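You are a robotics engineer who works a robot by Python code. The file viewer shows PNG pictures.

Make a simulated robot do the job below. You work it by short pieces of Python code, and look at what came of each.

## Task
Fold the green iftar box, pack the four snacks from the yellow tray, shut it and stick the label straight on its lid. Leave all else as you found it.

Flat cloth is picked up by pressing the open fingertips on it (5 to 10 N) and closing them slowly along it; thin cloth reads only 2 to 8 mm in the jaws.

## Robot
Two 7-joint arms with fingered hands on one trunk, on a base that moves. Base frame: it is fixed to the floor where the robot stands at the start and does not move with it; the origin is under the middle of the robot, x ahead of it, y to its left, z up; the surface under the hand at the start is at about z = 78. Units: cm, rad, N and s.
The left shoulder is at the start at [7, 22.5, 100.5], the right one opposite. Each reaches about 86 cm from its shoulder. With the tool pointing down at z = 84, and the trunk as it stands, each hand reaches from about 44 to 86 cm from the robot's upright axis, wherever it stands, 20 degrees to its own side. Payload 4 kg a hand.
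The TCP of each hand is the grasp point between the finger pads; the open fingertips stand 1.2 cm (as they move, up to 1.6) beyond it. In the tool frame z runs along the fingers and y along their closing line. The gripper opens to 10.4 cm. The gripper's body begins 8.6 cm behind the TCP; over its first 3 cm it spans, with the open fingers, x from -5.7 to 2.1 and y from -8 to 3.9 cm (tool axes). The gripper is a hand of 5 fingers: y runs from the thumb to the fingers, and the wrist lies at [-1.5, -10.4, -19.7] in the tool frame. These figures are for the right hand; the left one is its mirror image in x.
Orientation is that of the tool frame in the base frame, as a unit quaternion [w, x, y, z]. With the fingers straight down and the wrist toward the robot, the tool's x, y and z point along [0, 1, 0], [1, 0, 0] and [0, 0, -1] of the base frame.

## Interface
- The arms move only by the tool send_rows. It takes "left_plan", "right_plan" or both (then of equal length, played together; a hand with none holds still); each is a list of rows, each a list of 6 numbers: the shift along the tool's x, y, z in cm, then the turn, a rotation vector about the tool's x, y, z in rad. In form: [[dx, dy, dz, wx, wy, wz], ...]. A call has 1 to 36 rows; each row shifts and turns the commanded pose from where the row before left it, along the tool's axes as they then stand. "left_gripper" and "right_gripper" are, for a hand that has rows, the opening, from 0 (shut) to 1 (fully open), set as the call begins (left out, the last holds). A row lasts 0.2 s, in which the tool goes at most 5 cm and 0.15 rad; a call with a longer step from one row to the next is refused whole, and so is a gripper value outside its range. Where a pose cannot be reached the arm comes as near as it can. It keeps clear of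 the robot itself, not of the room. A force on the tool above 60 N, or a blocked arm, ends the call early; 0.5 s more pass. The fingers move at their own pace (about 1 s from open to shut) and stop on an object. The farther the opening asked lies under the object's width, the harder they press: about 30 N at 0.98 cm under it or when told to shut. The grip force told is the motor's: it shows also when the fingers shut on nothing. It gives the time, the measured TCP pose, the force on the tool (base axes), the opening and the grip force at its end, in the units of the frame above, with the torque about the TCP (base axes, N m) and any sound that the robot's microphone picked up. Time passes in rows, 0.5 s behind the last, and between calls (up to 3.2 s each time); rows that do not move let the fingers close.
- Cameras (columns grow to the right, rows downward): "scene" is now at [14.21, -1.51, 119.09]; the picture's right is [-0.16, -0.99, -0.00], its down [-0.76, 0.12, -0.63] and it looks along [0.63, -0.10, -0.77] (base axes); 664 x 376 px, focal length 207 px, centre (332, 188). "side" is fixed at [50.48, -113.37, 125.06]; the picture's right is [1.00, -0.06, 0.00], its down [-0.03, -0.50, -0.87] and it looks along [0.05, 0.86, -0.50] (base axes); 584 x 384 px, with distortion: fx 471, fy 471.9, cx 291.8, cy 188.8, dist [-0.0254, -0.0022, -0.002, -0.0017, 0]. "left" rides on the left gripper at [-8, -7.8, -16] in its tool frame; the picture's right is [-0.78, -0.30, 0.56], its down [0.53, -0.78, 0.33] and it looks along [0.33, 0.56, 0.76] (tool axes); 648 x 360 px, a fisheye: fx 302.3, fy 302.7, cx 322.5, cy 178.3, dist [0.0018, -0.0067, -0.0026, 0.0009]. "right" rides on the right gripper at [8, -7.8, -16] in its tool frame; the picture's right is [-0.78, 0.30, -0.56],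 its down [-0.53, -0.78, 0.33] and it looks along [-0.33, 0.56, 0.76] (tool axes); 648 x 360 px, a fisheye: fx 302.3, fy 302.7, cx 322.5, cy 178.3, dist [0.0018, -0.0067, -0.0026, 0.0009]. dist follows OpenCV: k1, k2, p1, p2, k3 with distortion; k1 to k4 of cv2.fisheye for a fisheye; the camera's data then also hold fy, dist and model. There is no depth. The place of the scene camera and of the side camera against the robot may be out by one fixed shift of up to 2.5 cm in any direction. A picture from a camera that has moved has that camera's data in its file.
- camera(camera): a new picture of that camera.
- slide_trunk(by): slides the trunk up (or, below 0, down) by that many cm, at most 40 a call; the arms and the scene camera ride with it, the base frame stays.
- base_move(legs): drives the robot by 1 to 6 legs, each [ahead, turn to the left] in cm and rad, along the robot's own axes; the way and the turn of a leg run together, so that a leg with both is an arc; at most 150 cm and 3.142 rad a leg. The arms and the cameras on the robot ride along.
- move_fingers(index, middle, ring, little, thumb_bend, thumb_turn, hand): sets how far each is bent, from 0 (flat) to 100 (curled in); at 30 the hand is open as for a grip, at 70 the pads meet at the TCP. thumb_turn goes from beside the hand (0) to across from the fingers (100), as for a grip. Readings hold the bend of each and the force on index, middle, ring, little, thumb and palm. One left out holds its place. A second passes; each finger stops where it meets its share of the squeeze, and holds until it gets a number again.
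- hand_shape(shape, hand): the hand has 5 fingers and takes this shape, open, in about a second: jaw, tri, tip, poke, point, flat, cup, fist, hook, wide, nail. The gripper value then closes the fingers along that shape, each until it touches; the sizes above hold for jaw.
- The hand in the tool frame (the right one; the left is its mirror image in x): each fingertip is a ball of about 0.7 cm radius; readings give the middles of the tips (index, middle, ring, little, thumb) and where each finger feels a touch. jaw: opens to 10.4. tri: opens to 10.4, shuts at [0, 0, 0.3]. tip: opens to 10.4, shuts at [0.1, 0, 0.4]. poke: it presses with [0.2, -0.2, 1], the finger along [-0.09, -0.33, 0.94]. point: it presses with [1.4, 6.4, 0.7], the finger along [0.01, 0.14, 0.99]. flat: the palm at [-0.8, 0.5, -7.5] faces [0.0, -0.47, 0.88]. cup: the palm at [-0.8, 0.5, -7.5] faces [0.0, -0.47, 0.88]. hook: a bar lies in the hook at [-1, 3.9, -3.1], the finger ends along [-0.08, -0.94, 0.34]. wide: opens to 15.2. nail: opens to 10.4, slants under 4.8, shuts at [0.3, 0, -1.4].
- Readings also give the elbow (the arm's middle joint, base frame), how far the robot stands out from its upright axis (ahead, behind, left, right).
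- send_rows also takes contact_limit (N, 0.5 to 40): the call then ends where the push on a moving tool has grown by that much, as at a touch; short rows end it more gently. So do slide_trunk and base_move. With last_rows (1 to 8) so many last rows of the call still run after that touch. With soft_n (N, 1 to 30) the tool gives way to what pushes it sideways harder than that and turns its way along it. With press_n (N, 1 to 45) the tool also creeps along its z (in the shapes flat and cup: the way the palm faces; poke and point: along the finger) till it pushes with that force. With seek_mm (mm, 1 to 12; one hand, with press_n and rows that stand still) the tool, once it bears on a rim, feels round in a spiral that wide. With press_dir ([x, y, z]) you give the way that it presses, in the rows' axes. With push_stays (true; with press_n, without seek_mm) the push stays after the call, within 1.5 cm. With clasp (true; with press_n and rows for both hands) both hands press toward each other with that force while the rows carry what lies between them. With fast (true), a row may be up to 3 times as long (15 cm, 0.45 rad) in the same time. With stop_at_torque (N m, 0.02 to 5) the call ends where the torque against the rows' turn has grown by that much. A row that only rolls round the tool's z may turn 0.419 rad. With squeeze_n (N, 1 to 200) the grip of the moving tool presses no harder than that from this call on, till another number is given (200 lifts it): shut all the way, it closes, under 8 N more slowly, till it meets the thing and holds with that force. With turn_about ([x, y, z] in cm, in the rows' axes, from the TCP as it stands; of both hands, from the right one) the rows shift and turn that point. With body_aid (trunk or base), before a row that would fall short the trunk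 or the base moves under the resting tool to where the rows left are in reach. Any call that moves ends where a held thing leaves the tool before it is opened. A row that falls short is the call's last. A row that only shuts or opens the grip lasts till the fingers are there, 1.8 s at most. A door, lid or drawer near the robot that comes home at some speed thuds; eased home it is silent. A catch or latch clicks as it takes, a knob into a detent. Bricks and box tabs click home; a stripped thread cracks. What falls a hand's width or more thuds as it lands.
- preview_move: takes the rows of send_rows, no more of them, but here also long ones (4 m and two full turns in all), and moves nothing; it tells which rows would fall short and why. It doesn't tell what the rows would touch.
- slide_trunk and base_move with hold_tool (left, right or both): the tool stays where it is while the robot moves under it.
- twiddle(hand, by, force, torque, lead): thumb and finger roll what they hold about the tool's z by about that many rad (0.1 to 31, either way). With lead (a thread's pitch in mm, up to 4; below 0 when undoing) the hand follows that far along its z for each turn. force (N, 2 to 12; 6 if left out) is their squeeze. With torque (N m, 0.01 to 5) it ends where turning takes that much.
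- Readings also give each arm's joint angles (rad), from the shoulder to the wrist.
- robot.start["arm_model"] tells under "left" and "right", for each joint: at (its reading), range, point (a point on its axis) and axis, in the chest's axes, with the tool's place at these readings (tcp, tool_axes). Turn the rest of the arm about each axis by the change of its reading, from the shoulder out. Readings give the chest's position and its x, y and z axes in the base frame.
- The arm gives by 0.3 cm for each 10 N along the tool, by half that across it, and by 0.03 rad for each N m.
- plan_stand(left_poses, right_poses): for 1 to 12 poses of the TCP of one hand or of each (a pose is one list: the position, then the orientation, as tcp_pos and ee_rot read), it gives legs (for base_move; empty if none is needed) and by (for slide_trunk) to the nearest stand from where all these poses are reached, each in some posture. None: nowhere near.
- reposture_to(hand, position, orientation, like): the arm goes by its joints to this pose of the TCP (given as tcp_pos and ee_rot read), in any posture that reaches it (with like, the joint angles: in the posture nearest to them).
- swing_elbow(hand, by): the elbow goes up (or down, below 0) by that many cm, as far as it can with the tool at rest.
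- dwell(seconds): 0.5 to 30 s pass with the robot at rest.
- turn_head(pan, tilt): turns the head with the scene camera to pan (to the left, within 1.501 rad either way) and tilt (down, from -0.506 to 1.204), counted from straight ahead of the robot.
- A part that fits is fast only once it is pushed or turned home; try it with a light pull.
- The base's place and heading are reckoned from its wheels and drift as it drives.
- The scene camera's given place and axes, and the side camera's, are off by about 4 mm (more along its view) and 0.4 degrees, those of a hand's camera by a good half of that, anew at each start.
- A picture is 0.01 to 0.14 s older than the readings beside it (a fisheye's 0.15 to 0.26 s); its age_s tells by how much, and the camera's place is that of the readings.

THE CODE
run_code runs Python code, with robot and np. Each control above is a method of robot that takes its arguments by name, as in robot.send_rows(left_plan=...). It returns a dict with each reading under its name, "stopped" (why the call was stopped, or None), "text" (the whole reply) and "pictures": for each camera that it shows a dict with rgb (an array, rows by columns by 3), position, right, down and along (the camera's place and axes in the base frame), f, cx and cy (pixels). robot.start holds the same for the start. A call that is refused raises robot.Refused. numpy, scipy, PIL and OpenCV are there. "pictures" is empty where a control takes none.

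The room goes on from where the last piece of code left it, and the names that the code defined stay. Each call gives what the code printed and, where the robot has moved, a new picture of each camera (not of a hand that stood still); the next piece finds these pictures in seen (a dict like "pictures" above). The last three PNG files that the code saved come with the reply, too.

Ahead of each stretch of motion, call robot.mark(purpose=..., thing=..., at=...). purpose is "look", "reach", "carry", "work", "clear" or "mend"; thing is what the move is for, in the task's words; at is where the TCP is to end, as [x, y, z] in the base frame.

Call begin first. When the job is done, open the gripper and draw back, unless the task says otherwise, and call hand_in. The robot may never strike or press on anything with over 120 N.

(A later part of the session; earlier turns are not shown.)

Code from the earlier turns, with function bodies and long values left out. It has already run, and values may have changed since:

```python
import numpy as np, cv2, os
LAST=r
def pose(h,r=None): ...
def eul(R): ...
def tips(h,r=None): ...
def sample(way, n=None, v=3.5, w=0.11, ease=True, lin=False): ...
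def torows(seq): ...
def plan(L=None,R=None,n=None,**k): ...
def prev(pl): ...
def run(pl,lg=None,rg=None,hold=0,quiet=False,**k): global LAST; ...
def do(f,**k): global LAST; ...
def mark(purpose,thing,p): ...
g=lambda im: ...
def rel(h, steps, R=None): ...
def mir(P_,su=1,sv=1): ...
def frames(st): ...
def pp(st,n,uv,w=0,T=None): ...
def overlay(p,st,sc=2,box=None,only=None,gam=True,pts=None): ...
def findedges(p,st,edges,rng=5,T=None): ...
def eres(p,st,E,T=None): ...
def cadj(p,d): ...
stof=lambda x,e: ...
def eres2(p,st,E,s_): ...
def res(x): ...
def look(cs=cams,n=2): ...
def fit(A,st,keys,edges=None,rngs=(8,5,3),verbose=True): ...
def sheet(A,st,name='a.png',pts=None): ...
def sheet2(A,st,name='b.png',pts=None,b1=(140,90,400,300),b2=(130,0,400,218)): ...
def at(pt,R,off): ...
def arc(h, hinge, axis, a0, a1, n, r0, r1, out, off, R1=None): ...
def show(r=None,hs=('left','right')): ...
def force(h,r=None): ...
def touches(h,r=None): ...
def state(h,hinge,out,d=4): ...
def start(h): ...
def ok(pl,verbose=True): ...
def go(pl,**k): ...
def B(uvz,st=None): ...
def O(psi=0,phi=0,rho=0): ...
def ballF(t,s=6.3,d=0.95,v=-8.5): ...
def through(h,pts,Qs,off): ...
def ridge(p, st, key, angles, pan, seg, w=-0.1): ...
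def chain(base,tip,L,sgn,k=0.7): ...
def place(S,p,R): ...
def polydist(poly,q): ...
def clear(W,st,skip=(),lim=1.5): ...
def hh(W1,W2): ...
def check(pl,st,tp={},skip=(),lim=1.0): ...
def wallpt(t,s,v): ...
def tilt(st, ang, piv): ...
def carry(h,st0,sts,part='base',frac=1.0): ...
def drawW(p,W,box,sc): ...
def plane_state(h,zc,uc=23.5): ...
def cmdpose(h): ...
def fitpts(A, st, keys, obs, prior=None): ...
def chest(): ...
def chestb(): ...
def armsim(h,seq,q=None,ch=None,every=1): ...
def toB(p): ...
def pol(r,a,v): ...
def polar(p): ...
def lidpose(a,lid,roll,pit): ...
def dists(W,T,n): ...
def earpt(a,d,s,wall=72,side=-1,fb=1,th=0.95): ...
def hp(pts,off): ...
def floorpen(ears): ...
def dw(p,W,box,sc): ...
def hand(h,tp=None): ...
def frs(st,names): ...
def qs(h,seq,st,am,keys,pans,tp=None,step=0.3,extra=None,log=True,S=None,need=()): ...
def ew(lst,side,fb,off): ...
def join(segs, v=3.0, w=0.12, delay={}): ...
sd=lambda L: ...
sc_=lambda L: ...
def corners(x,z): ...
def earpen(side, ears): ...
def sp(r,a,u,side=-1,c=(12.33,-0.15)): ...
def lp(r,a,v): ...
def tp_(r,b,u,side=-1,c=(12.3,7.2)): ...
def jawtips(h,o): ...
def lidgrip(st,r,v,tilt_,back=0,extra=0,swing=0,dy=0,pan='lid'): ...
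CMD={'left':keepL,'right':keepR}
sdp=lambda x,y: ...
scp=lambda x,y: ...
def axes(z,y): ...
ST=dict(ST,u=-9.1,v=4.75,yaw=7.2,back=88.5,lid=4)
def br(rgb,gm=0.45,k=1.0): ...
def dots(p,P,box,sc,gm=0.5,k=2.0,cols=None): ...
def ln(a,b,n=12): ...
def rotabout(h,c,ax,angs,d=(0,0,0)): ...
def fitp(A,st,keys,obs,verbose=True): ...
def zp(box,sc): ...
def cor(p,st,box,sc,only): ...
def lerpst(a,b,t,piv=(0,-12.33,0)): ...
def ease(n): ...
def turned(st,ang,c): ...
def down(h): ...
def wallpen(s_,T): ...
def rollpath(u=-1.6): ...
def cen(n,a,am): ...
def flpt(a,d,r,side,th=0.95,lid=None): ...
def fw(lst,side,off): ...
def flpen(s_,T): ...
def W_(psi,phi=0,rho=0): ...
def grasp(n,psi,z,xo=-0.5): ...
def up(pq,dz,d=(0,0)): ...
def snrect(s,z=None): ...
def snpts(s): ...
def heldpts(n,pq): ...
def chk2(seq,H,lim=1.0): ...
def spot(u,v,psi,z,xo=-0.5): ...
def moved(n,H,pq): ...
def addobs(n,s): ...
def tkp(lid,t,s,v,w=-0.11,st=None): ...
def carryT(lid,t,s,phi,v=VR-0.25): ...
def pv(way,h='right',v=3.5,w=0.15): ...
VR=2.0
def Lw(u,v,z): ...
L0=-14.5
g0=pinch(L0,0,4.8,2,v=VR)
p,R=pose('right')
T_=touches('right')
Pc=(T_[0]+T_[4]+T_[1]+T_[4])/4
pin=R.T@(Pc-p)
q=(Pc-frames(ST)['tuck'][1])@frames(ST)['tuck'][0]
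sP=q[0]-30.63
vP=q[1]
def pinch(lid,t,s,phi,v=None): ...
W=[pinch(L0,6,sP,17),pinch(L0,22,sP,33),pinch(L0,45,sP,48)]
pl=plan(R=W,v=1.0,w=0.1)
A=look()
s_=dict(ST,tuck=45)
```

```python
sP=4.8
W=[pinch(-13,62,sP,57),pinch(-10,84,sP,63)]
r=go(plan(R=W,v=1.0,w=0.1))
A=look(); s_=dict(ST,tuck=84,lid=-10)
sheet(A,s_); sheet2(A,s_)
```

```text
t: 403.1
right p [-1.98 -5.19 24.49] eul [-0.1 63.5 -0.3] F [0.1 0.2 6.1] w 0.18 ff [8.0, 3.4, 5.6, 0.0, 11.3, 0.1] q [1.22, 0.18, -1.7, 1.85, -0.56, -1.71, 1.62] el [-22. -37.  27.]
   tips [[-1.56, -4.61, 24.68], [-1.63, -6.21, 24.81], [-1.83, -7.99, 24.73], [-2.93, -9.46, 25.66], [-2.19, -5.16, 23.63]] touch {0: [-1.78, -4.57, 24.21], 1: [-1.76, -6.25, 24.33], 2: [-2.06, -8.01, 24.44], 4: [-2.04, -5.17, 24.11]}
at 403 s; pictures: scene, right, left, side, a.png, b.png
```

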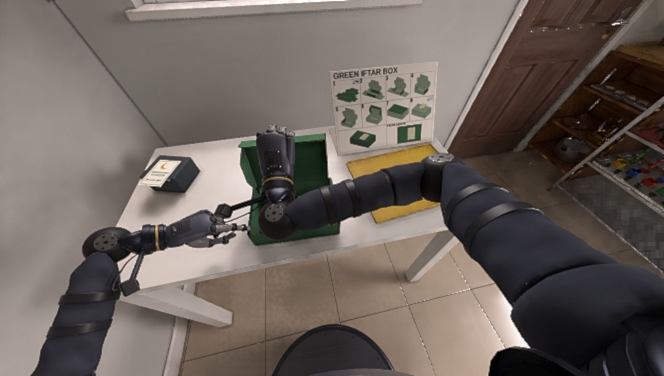

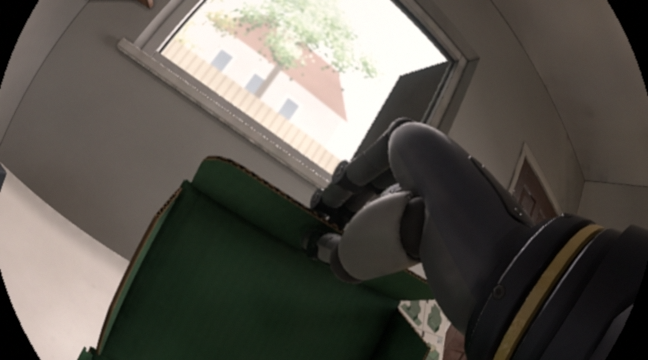

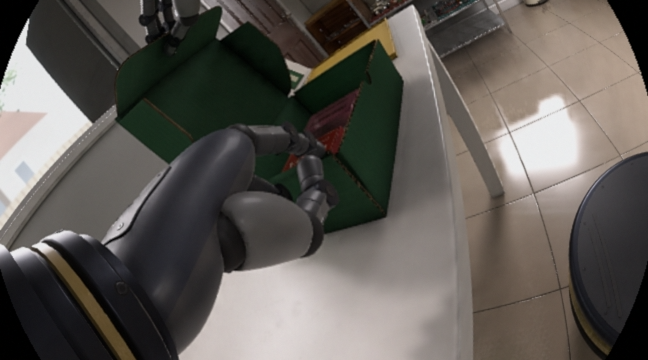

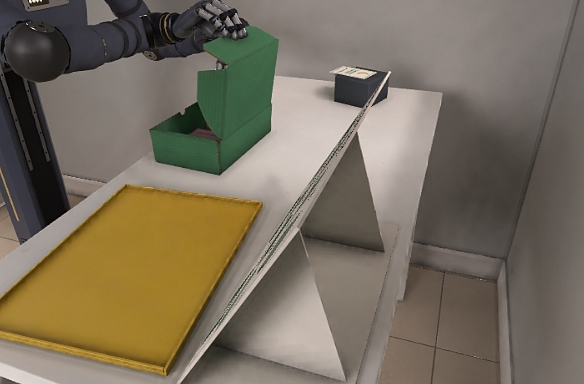

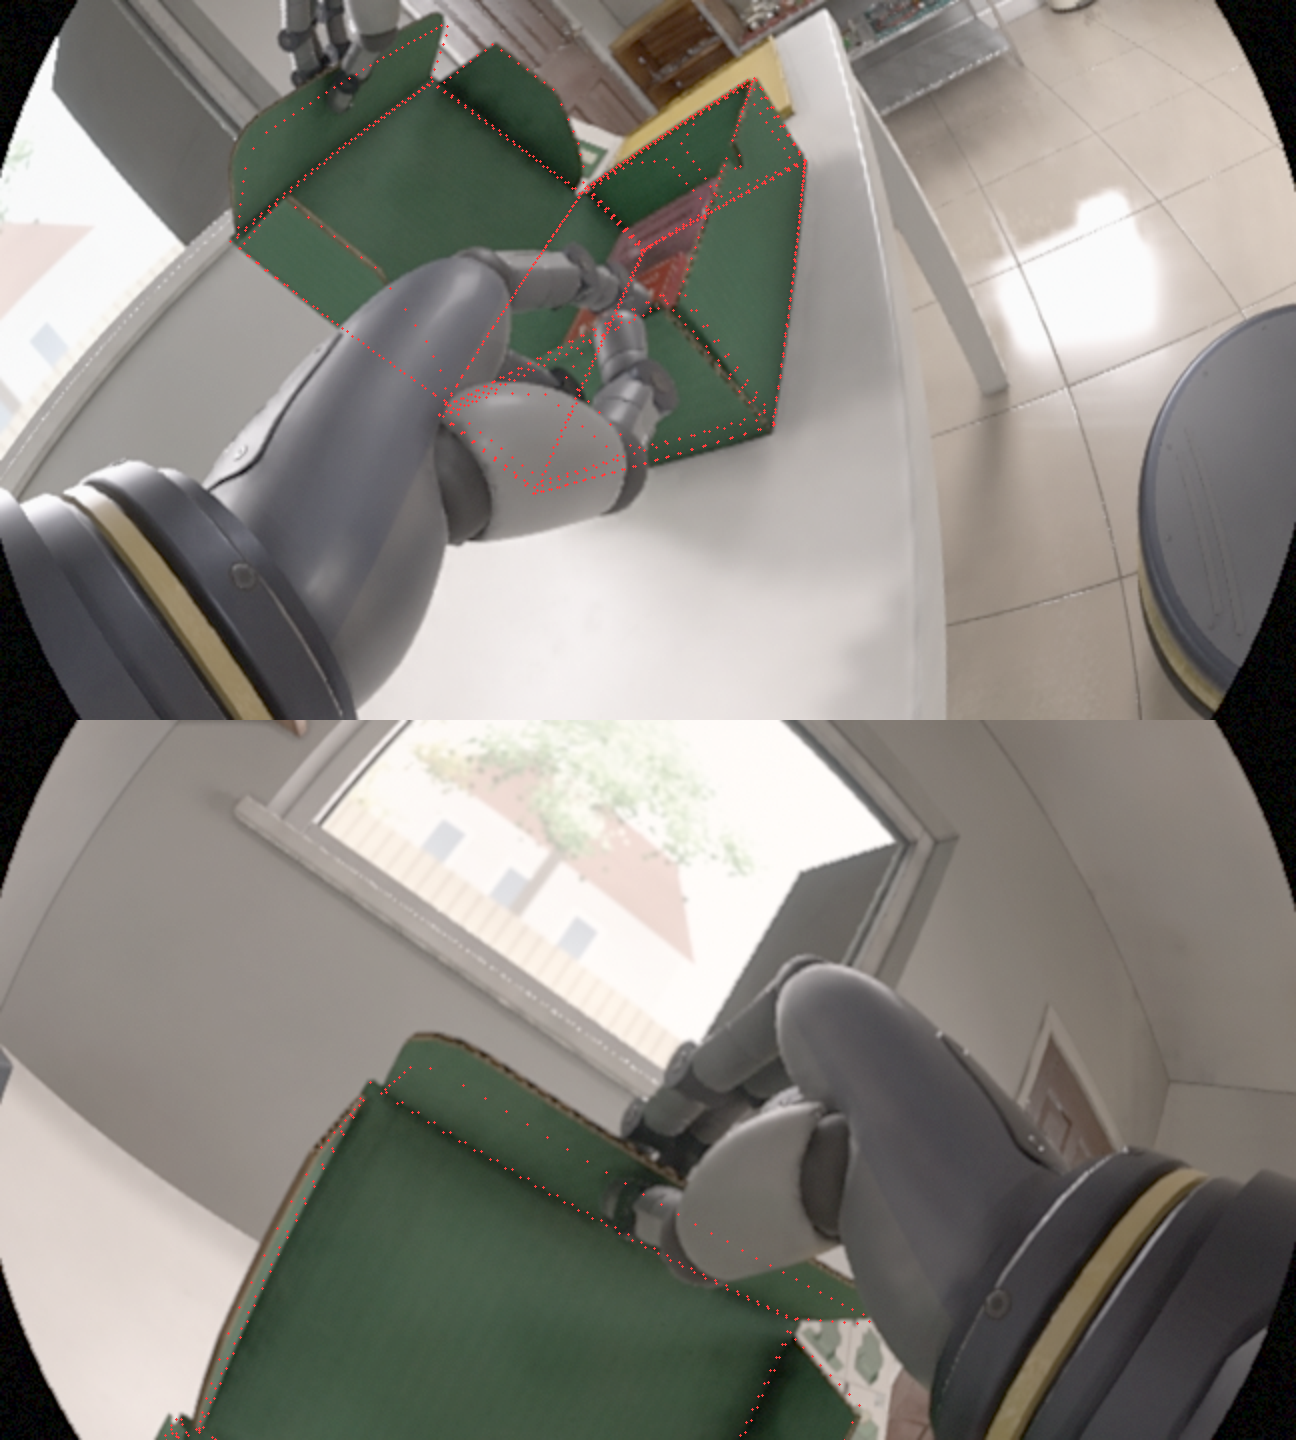

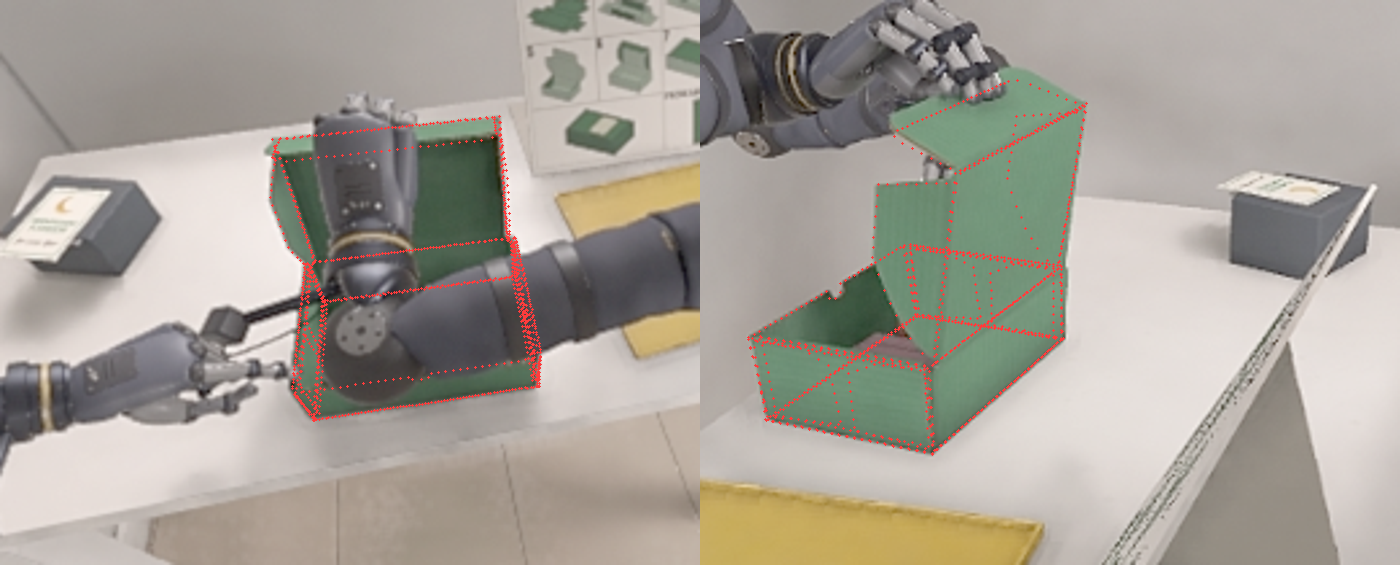

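```python
print(LAST['right_bend'],LAST['right_fingertips'])
def sv(p,R,st,ft_):  # state of lid/tuck from a ball centre on the tuck's outer face at s
    pass
s_=dict(ST,tuck=77,lid=-9.3)
sheet(A,s_); sheet2(A,s_)
T=frames(s_)['tuck']; print(((tips('right')-T[1])@T[0]-[30.63,0,0]).round(2))
print({i:((t-T[1])@T[0]-[30.63,0,0]).round(2).tolist() for i,t in touches('right').items()})
```

```text
[71.0, 71.0, 71.0, 71.0, 68.0, 100.0] [[0.58, 0.36, 0.29], [-1.02, 0.44, 0.18], [-2.8, 0.27, 0.04], [-4.28, 0.61, -1.35], [0.03, -0.86, 0.2]]
[[ 4.67  2.96 -0.69]
 [ 4.77  1.36 -0.79]
 [ 4.91 -0.42 -0.63]
 [ 6.28 -1.9  -1.04]
 [ 4.8   2.4   0.52]]
{0: [4.68, 3.0, -0.17], 1: [4.7, 1.32, -0.29], 2: [5.0, -0.44, -0.28], 4: [4.86, 2.39, 0.02]}
at 403 s; pictures: a.png, b.png
```

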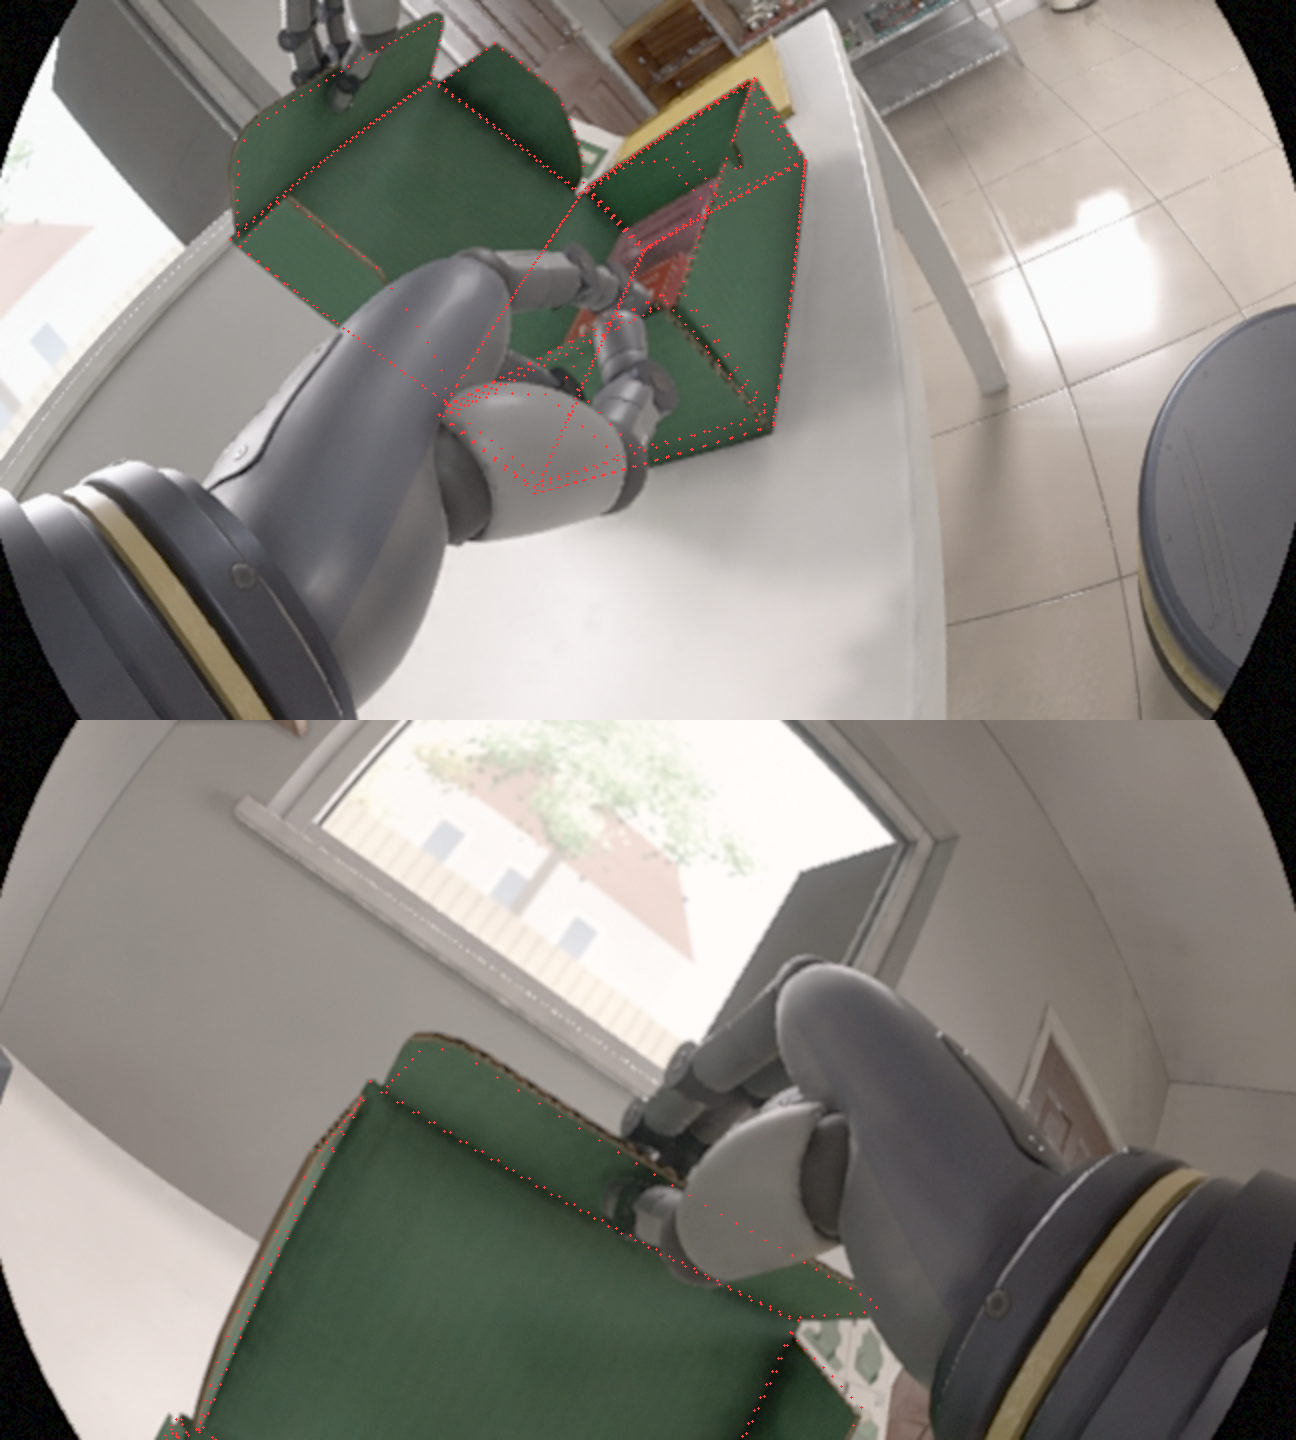

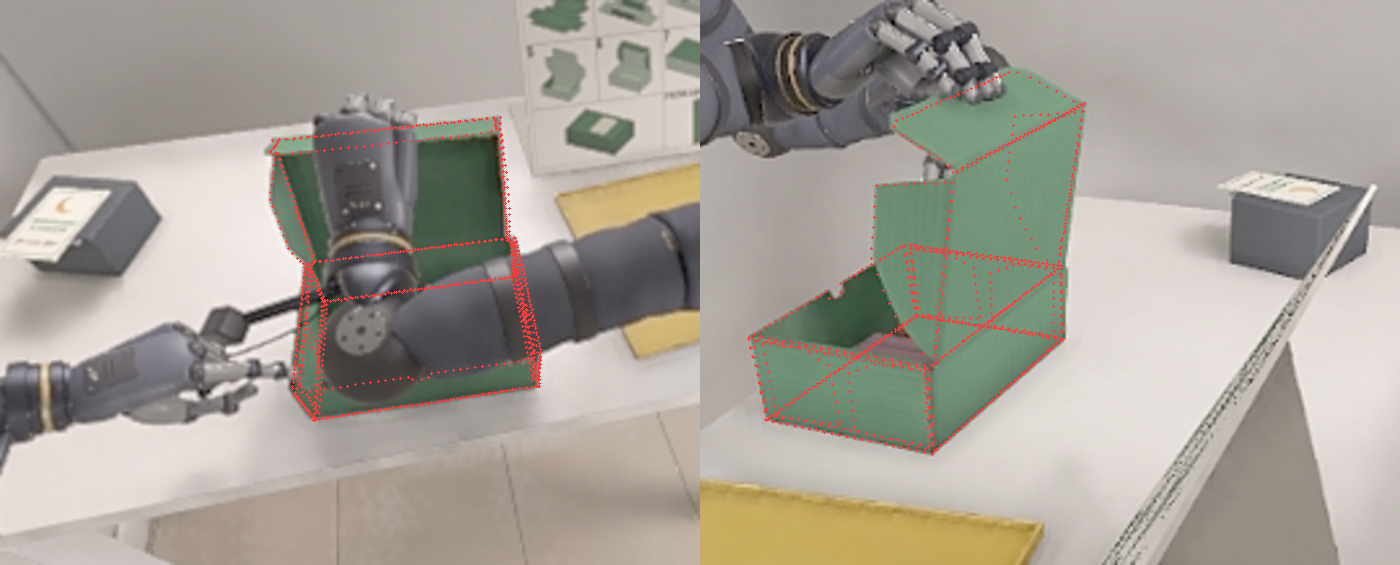

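```python
ST.update(tuck=76.5,lid=-9.3)
tpC=np.array(LAST['right_fingertips'],float); tpC[4]=[0,-6,0.2]
ft=tpC[:2].mean(0); vF=2.16
def carryT(lid,t,s,phi,psi=0,w=-0.72):
    R=O(psi,phi,0); return (at(tkp(lid,t,s,vF,w=w),R,ft),R)
cl_=[(-9.3,76.5,4.72,63),(2,90,4.5,61),(15,96,4.3,57),(30,99,4.1,52),(45,100,3.9,46),(57,100,3.75,44),(68,100,3.6,44),(75,98,3.55,44)]
Sr=hand('right',tpC); WL=place(hand('left'),*pose('left'))
for c in cl_:
    p,R=carryT(*c); W_r=place(Sr,p,R); s_=dict(ST,lid=c[0],tuck=c[1])
    print(c,toB(p+R@ft).round(1),'thumb',toB(p+R@tpC[4]).round(1),clear(W_r,s_,(),2.0),hh(WL,W_r),clear(WL,s_,('outL','topL','inL','eFL','front'),2.0))
t=pv([start('right')]+[carryT(*c) for c in cl_[1:]],v=2)
q=armsim('right',sample([start('right')]+[carryT(*c) for c in cl_[1:]],v=2),every=3)
```

```text
(-9.3, 76.5, 4.72, 63) [ 7.2  2.2 24.8] thumb [ 4.3  2.4 19.1] {'tuck': (-0.3, 'ring')} (11.0, 'index', 'cam') {}
(2, 90, 4.5, 61) [ 3.7  2.2 23.1] thumb [ 0.6  2.4 17.6] {'tuck': (-0.3, 'index')} (11.6, 'index', 'cam') {}
(15, 96, 4.3, 57) [ 0.5  2.2 21.3] thumb [-3.   2.4 16. ] {'tuck': (-0.3, 'index')} (11.8, 'index', 'thumb') {}
(30, 99, 4.1, 52) [-2.6  2.2 18.8] thumb [-6.6  2.4 13.7] {'tuck': (-0.3, 'index')} (9.9, 'index', 'thumb') {}
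(45, 100, 3.9, 46) [-5.1  2.2 15.7] thumb [-9.6  2.4 11.1] {'tuck': (-0.3, 'index')} (9.2, 'index', 'thumb') {}
(57, 100, 3.75, 44) [-6.5  2.2 12.8] thumb [-11.1   2.4   8.4] {'lid': (1.6, 'middle'), 'tuck': (-0.3, 'index')} (9.0, 'index', 'index') {'flL': (1.1, 'index')}
(68, 100, 3.6, 44) [-7.3  2.2 10.1] thumb [-11.9   2.4   5.6] {'lid': (1.0, 'middle'), 'tuck': (-0.2, 'index')} (7.9, 'index', 'index') {'tuck': (1.2, 'index'), 'flL': (0.4, 'index')}
(75, 98, 3.55, 44) [-7.7  2.2  8.2] thumb [-12.3   2.4   3.8] {'front': (0.6, 'index'), 'lid': (0.7, 'middle'), 'tuck': (-0.2, 'index')} (7.7, 'index', 'index') {'tuck': (0.9, 'index'), 'flL': (0.4, 'index')}
14 every row is in reach
right fingertips at the last pose, as now bent (base frame): [[32.7, -8.4, 86.5], [32.0, -9.8, 86.5], [31.0, -11.4, 86.6], [29.7, -12.4, 87.8], [31.6, -8.5, 85.6]]
0 [1.21, 0.19, -1.69, 1.85, -0.56, -1.72, 1.62] err 0.0 sw 41.7 el [-22. -38.  27.] wr [-24.  -7.  24.]
3 [1.17, 0.17, -1.72, 1.94, -0.57, -1.82, 1.59] err 0.0 sw 39.6 el [-23. -37.  26.] wr [-28.  -6.  23.]
6 [1.1, 0.15, -1.74, 2.03, -0.55, -1.93, 1.55] err 0.0 sw 37.2 el [-24. -36.  24.] wr [-33.  -6.  23.]
9 [1.0, 0.13, -1.75, 2.07, -0.5, -1.99, 1.56] err 0.0 sw 36.1 el [-25. -36.  21.] wr [-36.  -6.  22.]
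12 [0.92, 0.13, -1.83, 2.02, -0.55, -1.98, 1.63] err 0.0 sw 37.5 el [-27. -36.  18.] wr [-38.  -6.  17.]
14 [0.89, 0.13, -1.87, 1.97, -0.58, -1.96, 1.67] err 0.0 sw 38.8 el [-28. -36.  18.] wr [-38.  -6.  15.]
at 403 s; pictures: scene, side
```

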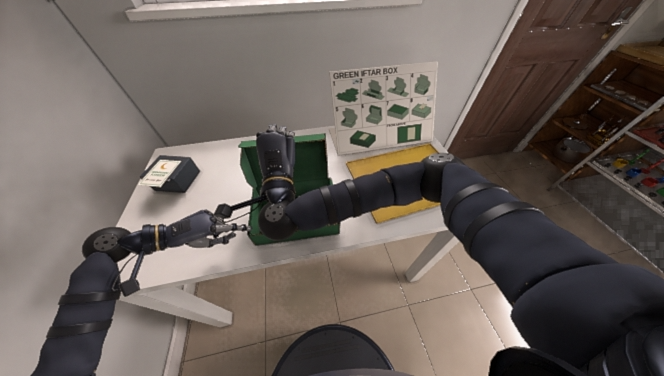

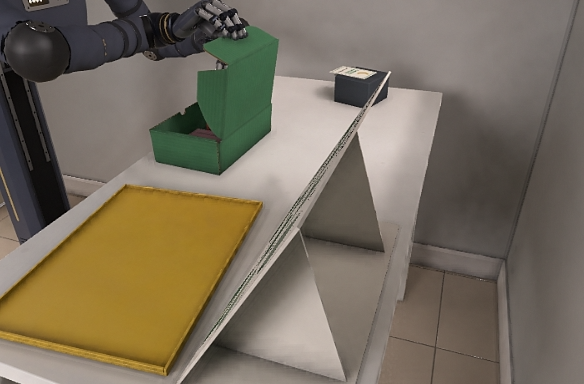

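```python
mark('work','lid of the green iftar box',carryT(*cl_[-1])[0])
c=dict(CMD); do('move_fingers',hand='right',thumb_bend=30); CMD.update(c)
show()
print(LAST['right_bend'],LAST['right_fingertips'])
A=look(); sheet(A,ST); sheet2(A,ST)
```

```text
t: 404.4
left p [-15.89  10.34   4.81] eul [-70.3  27.   -0.2] F [ 1.8  0.1 13.2] w 0.0 ff [13.2, 0.0, 0.0, 0.1, 0.0, 0.0] q [-0.01, 0.56, 0.09, 1.85, 1.59, -1.33, -1.12] el [-51.  30.  11.]
   tips [[-15.33, 4.57, 7.64], [-16.15, 13.67, 9.59], [-14.79, 14.65, 9.87], [-13.67, 15.24, 10.39], [-17.0, 8.47, 8.53]] touch {0: [-15.39, 4.57, 7.25]}
right p [-2.   -5.13 24.38] eul [-0.1 63.5 -0.1] F [-0.3 -0.2  5. ] w 4.63 ff [1.1, 1.1, 1.7, 0.0, 0.0, 0.0] q [1.21, 0.18, -1.69, 1.85, -0.56, -1.72, 1.62] el [-22. -38.  27.]
   tips [[-1.46, -4.49, 24.62], [-1.53, -6.25, 24.72], [-1.78, -7.91, 24.67], [-2.94, -9.41, 25.54], [-4.26, -5.9, 19.43]] touch {0: [-1.67, -4.47, 24.11], 1: [-1.75, -6.23, 24.15], 2: [-2.1, -7.99, 24.3]}
[70.0, 71.0, 71.0, 71.0, 35.0, 100.0] [[0.64, 0.45, 0.37], [-1.12, 0.51, 0.27], [-2.78, 0.36, 0.07], [-4.28, 0.61, -1.35], [-0.77, -5.44, 0.19]]
at 404 s; pictures: scene, right, side, a.png, b.png
```

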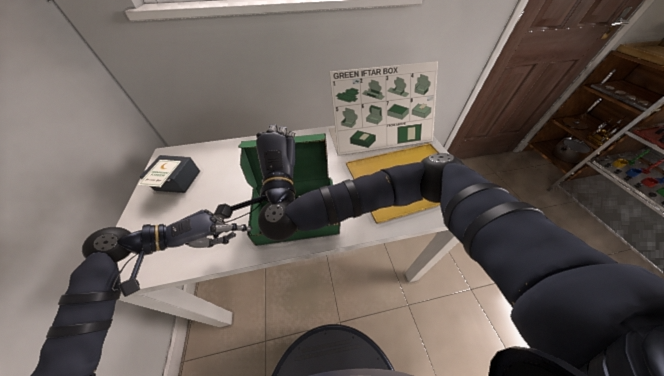

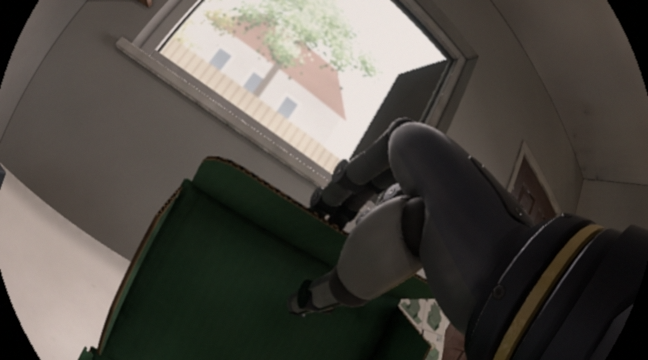

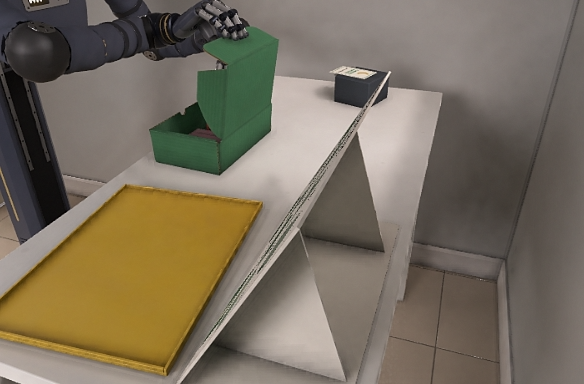

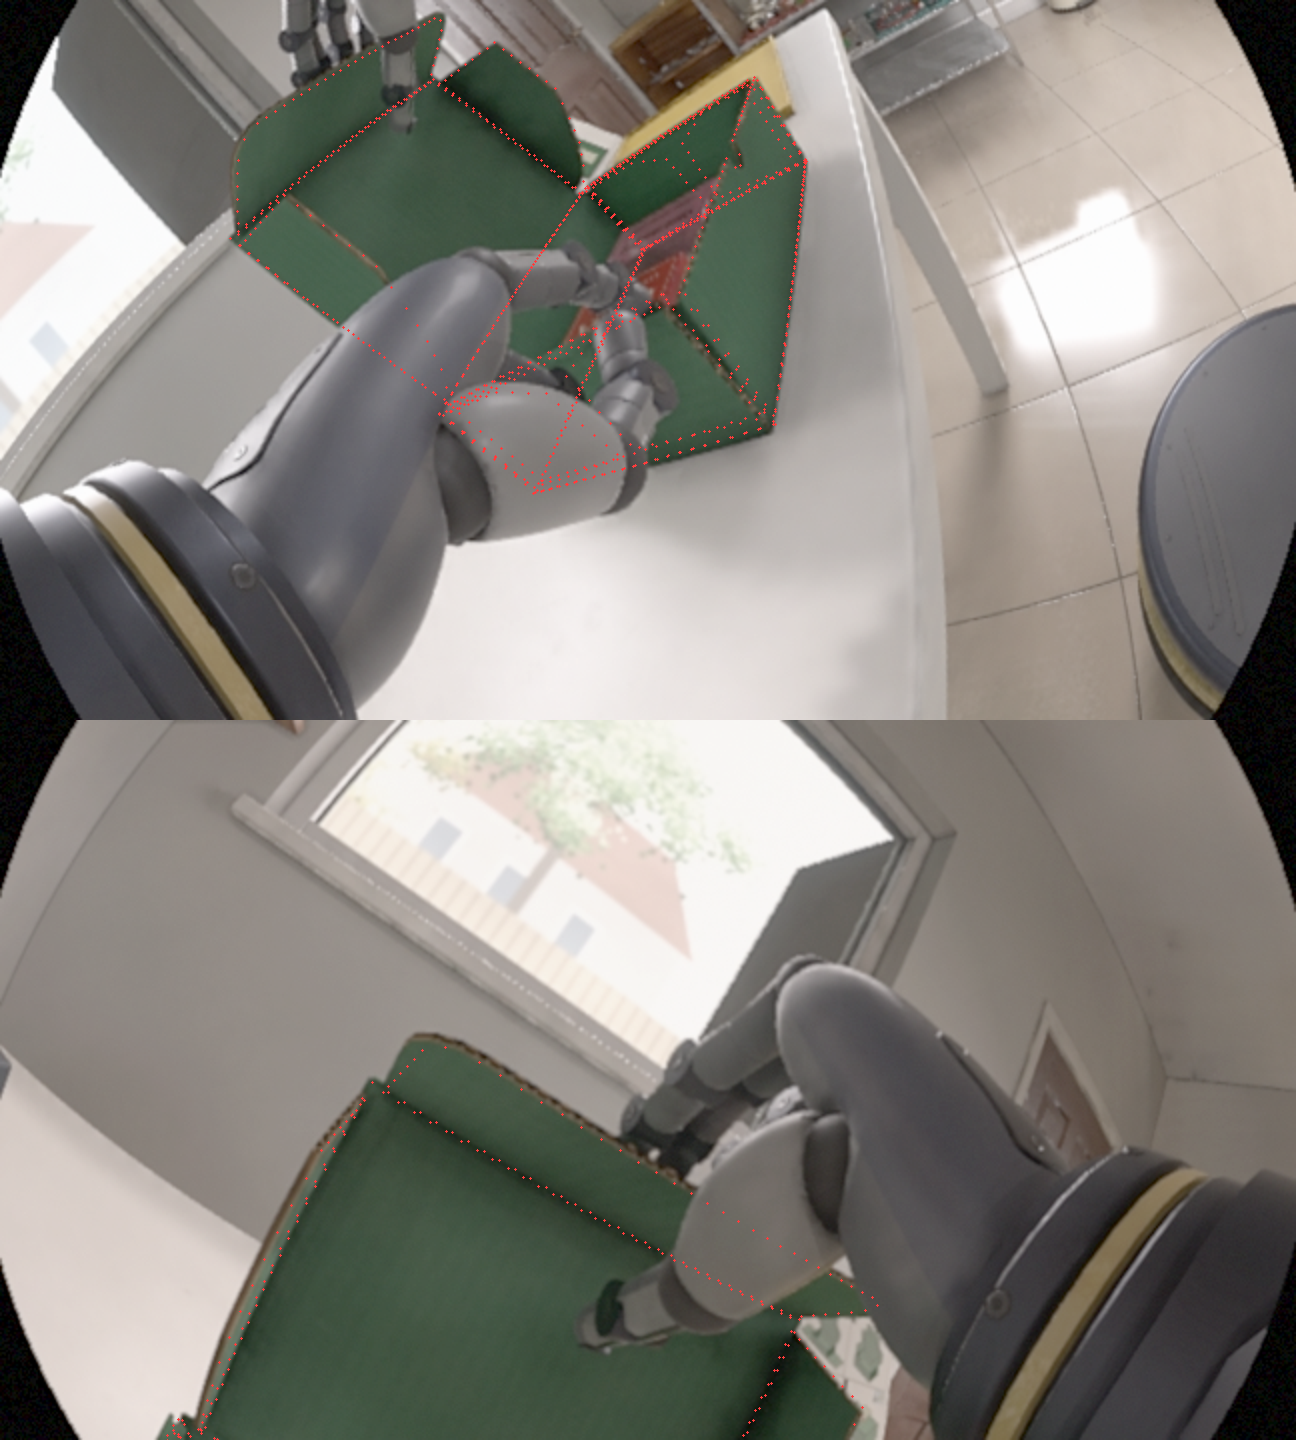

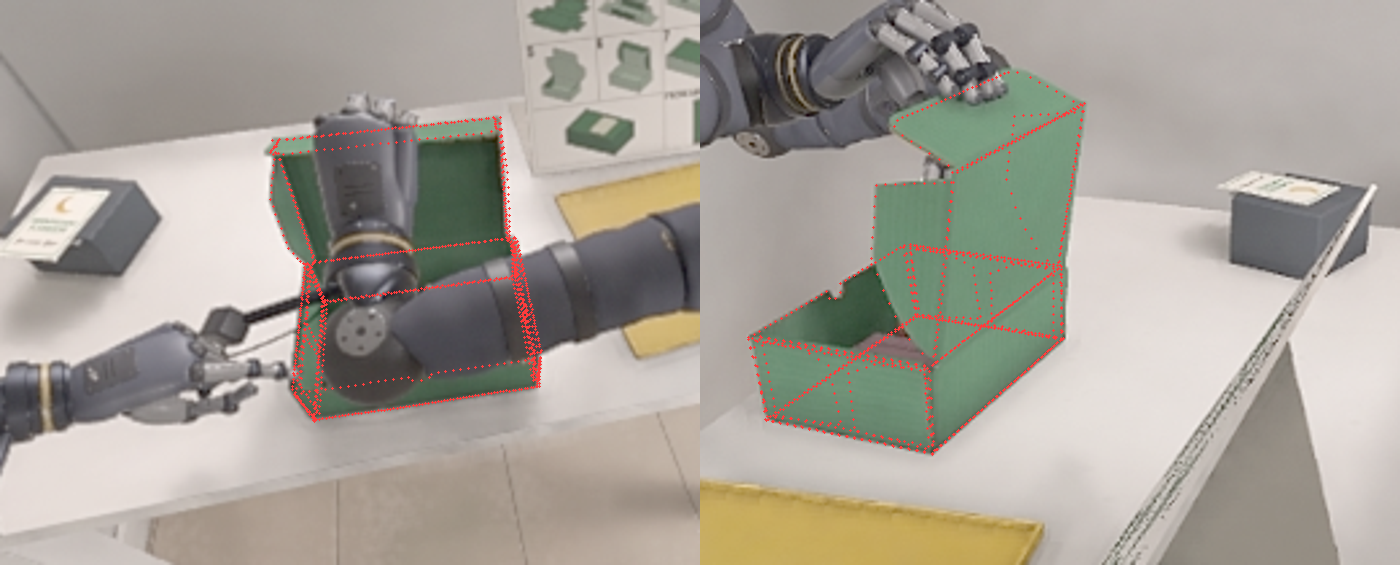

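```python
tpC=np.array(LAST['right_fingertips'],float); ft=tpC[:2].mean(0)
r=go(plan(R=[carryT(*c,w=-0.66) for c in cl_[1:4]],v=1.5))
show(hs=('left',))
A=look(); s_=dict(ST,lid=30,tuck=97); sheet(A,s_); sheet2(A,s_)
```

```text
t: 406.7
right p [-11.75  -4.91  18.91] eul [-0.3 52.8  0.3] F [-2.1 -1.7  4.4] w 4.98 ff [3.6, 1.8, 0.0, 0.0, 0.0, 0.0] q [0.79, 0.15, -1.51, 2.05, -0.78, -1.77, 1.3] el [-29. -36.  15.]
   tips [[-10.97, -4.23, 19.14], [-11.24, -6.03, 19.15], [-11.75, -7.69, 19.22], [-12.48, -9.19, 20.19], [-15.07, -5.56, 14.34]] touch {0: [-10.28, -3.92, 18.8], 1: [-10.85, -6.01, 18.46]}
t: 406.7
left p [-16.03  10.35   4.74] eul [-70.3  27.   -0.2] F [ 1.4  0.4 12.8] w 0.0 ff [12.7, 0.0, 0.0, 0.0, 0.1, 0.1] q [-0.01, 0.57, 0.09, 1.86, 1.59, -1.33, -1.12] el [-51.  29.  11.]
   tips [[-15.47, 4.58, 7.57], [-16.28, 13.68, 9.52], [-14.93, 14.67, 9.8], [-13.81, 15.25, 10.32], [-17.14, 8.48, 8.46]] touch {0: [-15.51, 4.52, 7.11]}
at 407 s; pictures: scene, right, side, a.png, b.png
```

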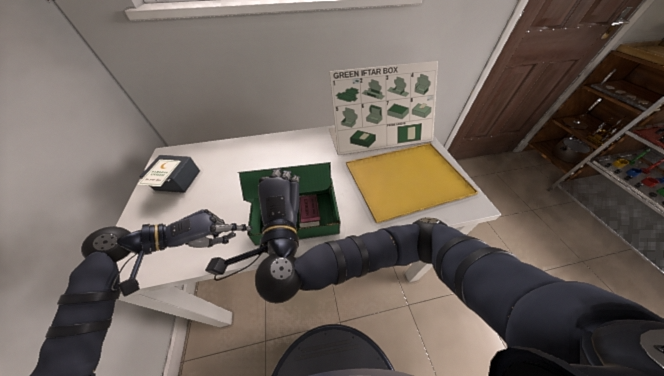

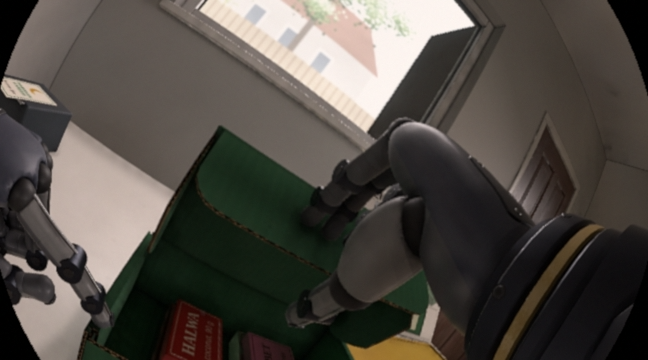

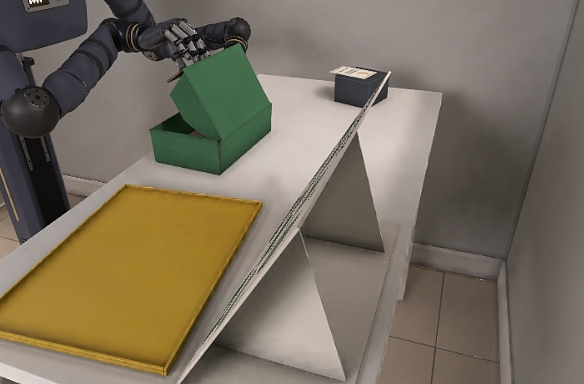

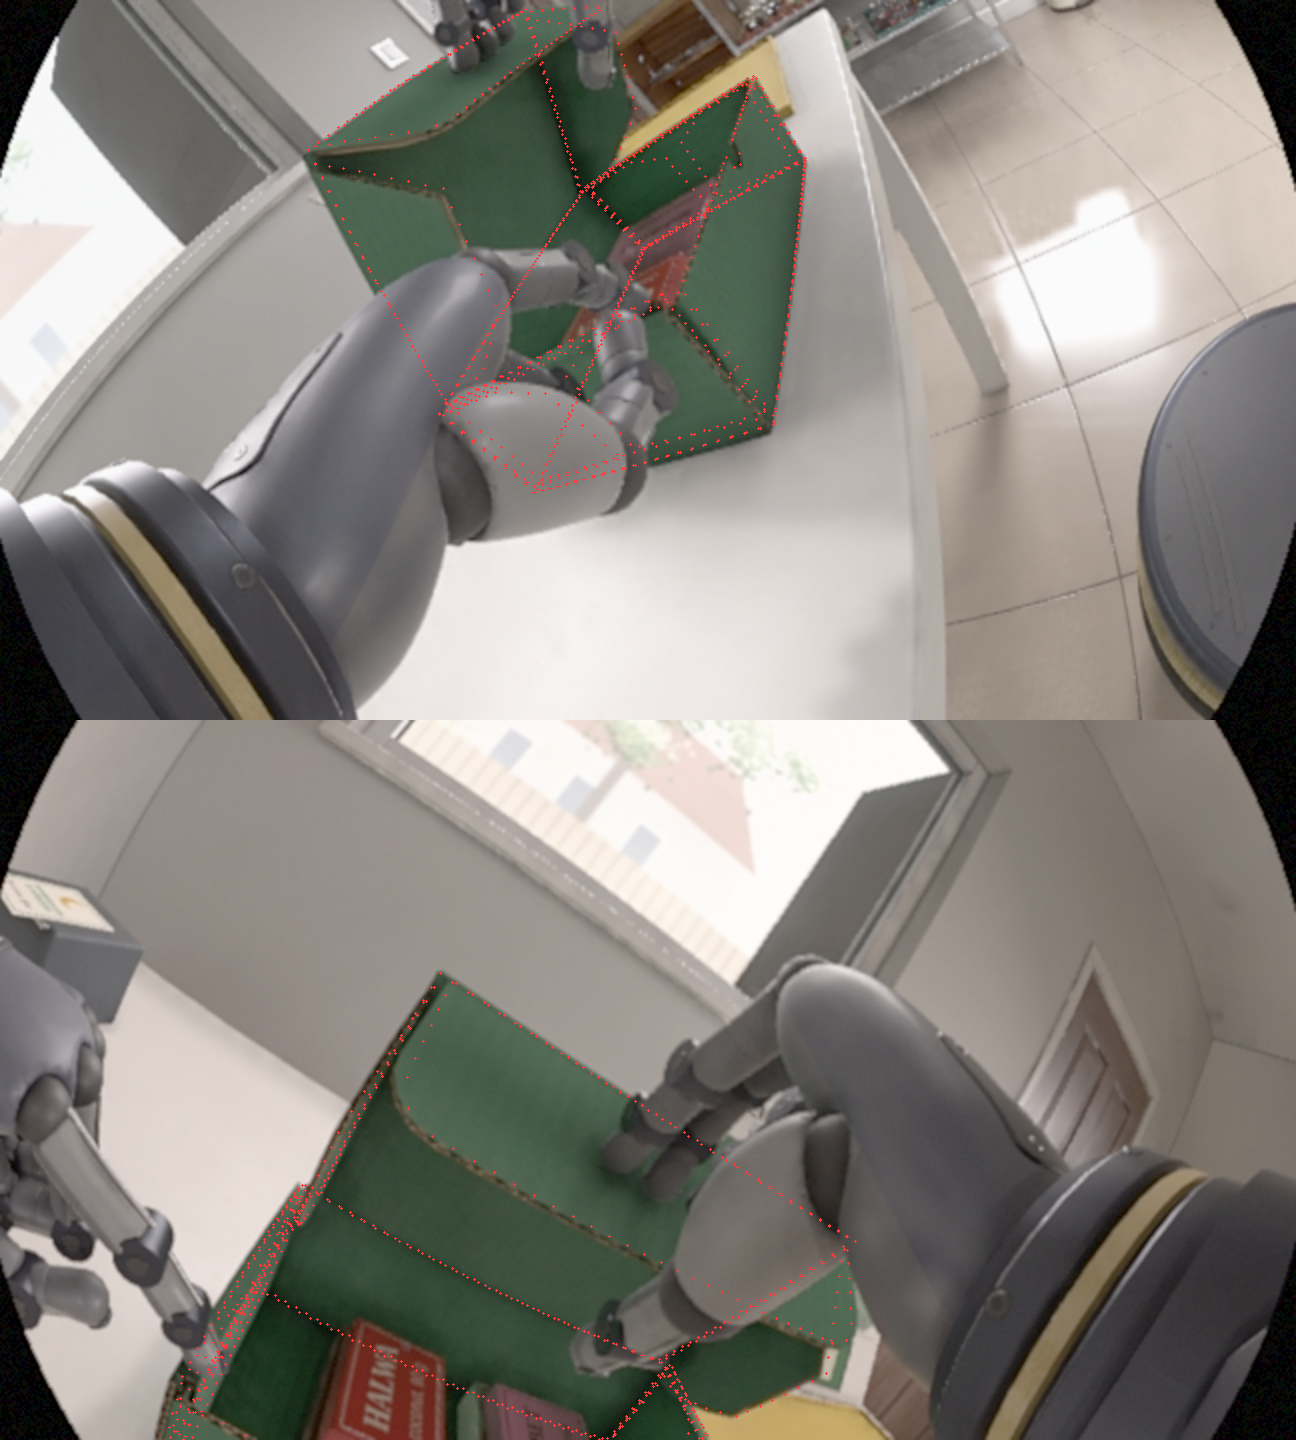

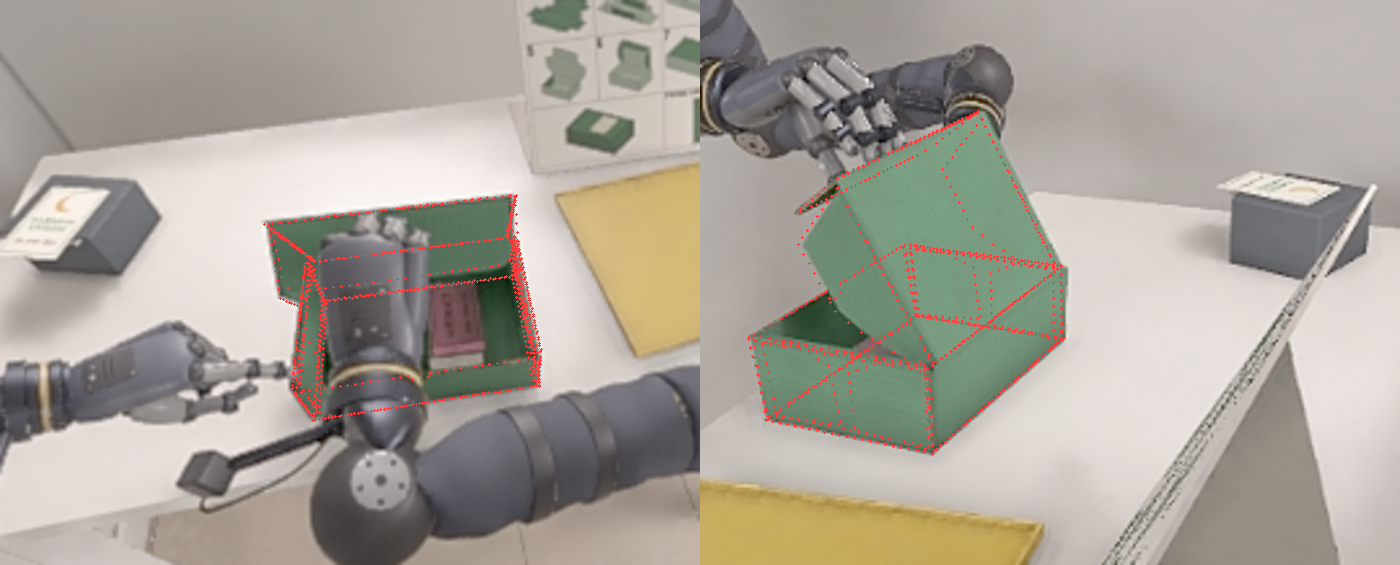

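```python
from PIL import Image
def crop(p,box,sc,gm=0.55):
    im=Image.fromarray((255*(p['rgb']/255.)**gm).astype('uint8')).crop(box); return im.resize((im.width*sc,im.height*sc),Image.BICUBIC)
def side_by(ims,name):
    W_=sum(i.width for i in ims); H_=max(i.height for i in ims); o=Image.new('RGB',(W_,H_)); x=0
    for i in ims: o.paste(i,(x,0)); x+=i.width
    o.save(name)
side_by([crop(A['right'],(90,160,210,310),6),crop(A['right'],(300,260,420,360),6)],'c.png')
side_by([crop(A['left'],(250,20,380,130),6),crop(A['side'],(150,90,250,180),7)],'d.png')
```

```text
at 407 s; pictures: c.png, d.png
```

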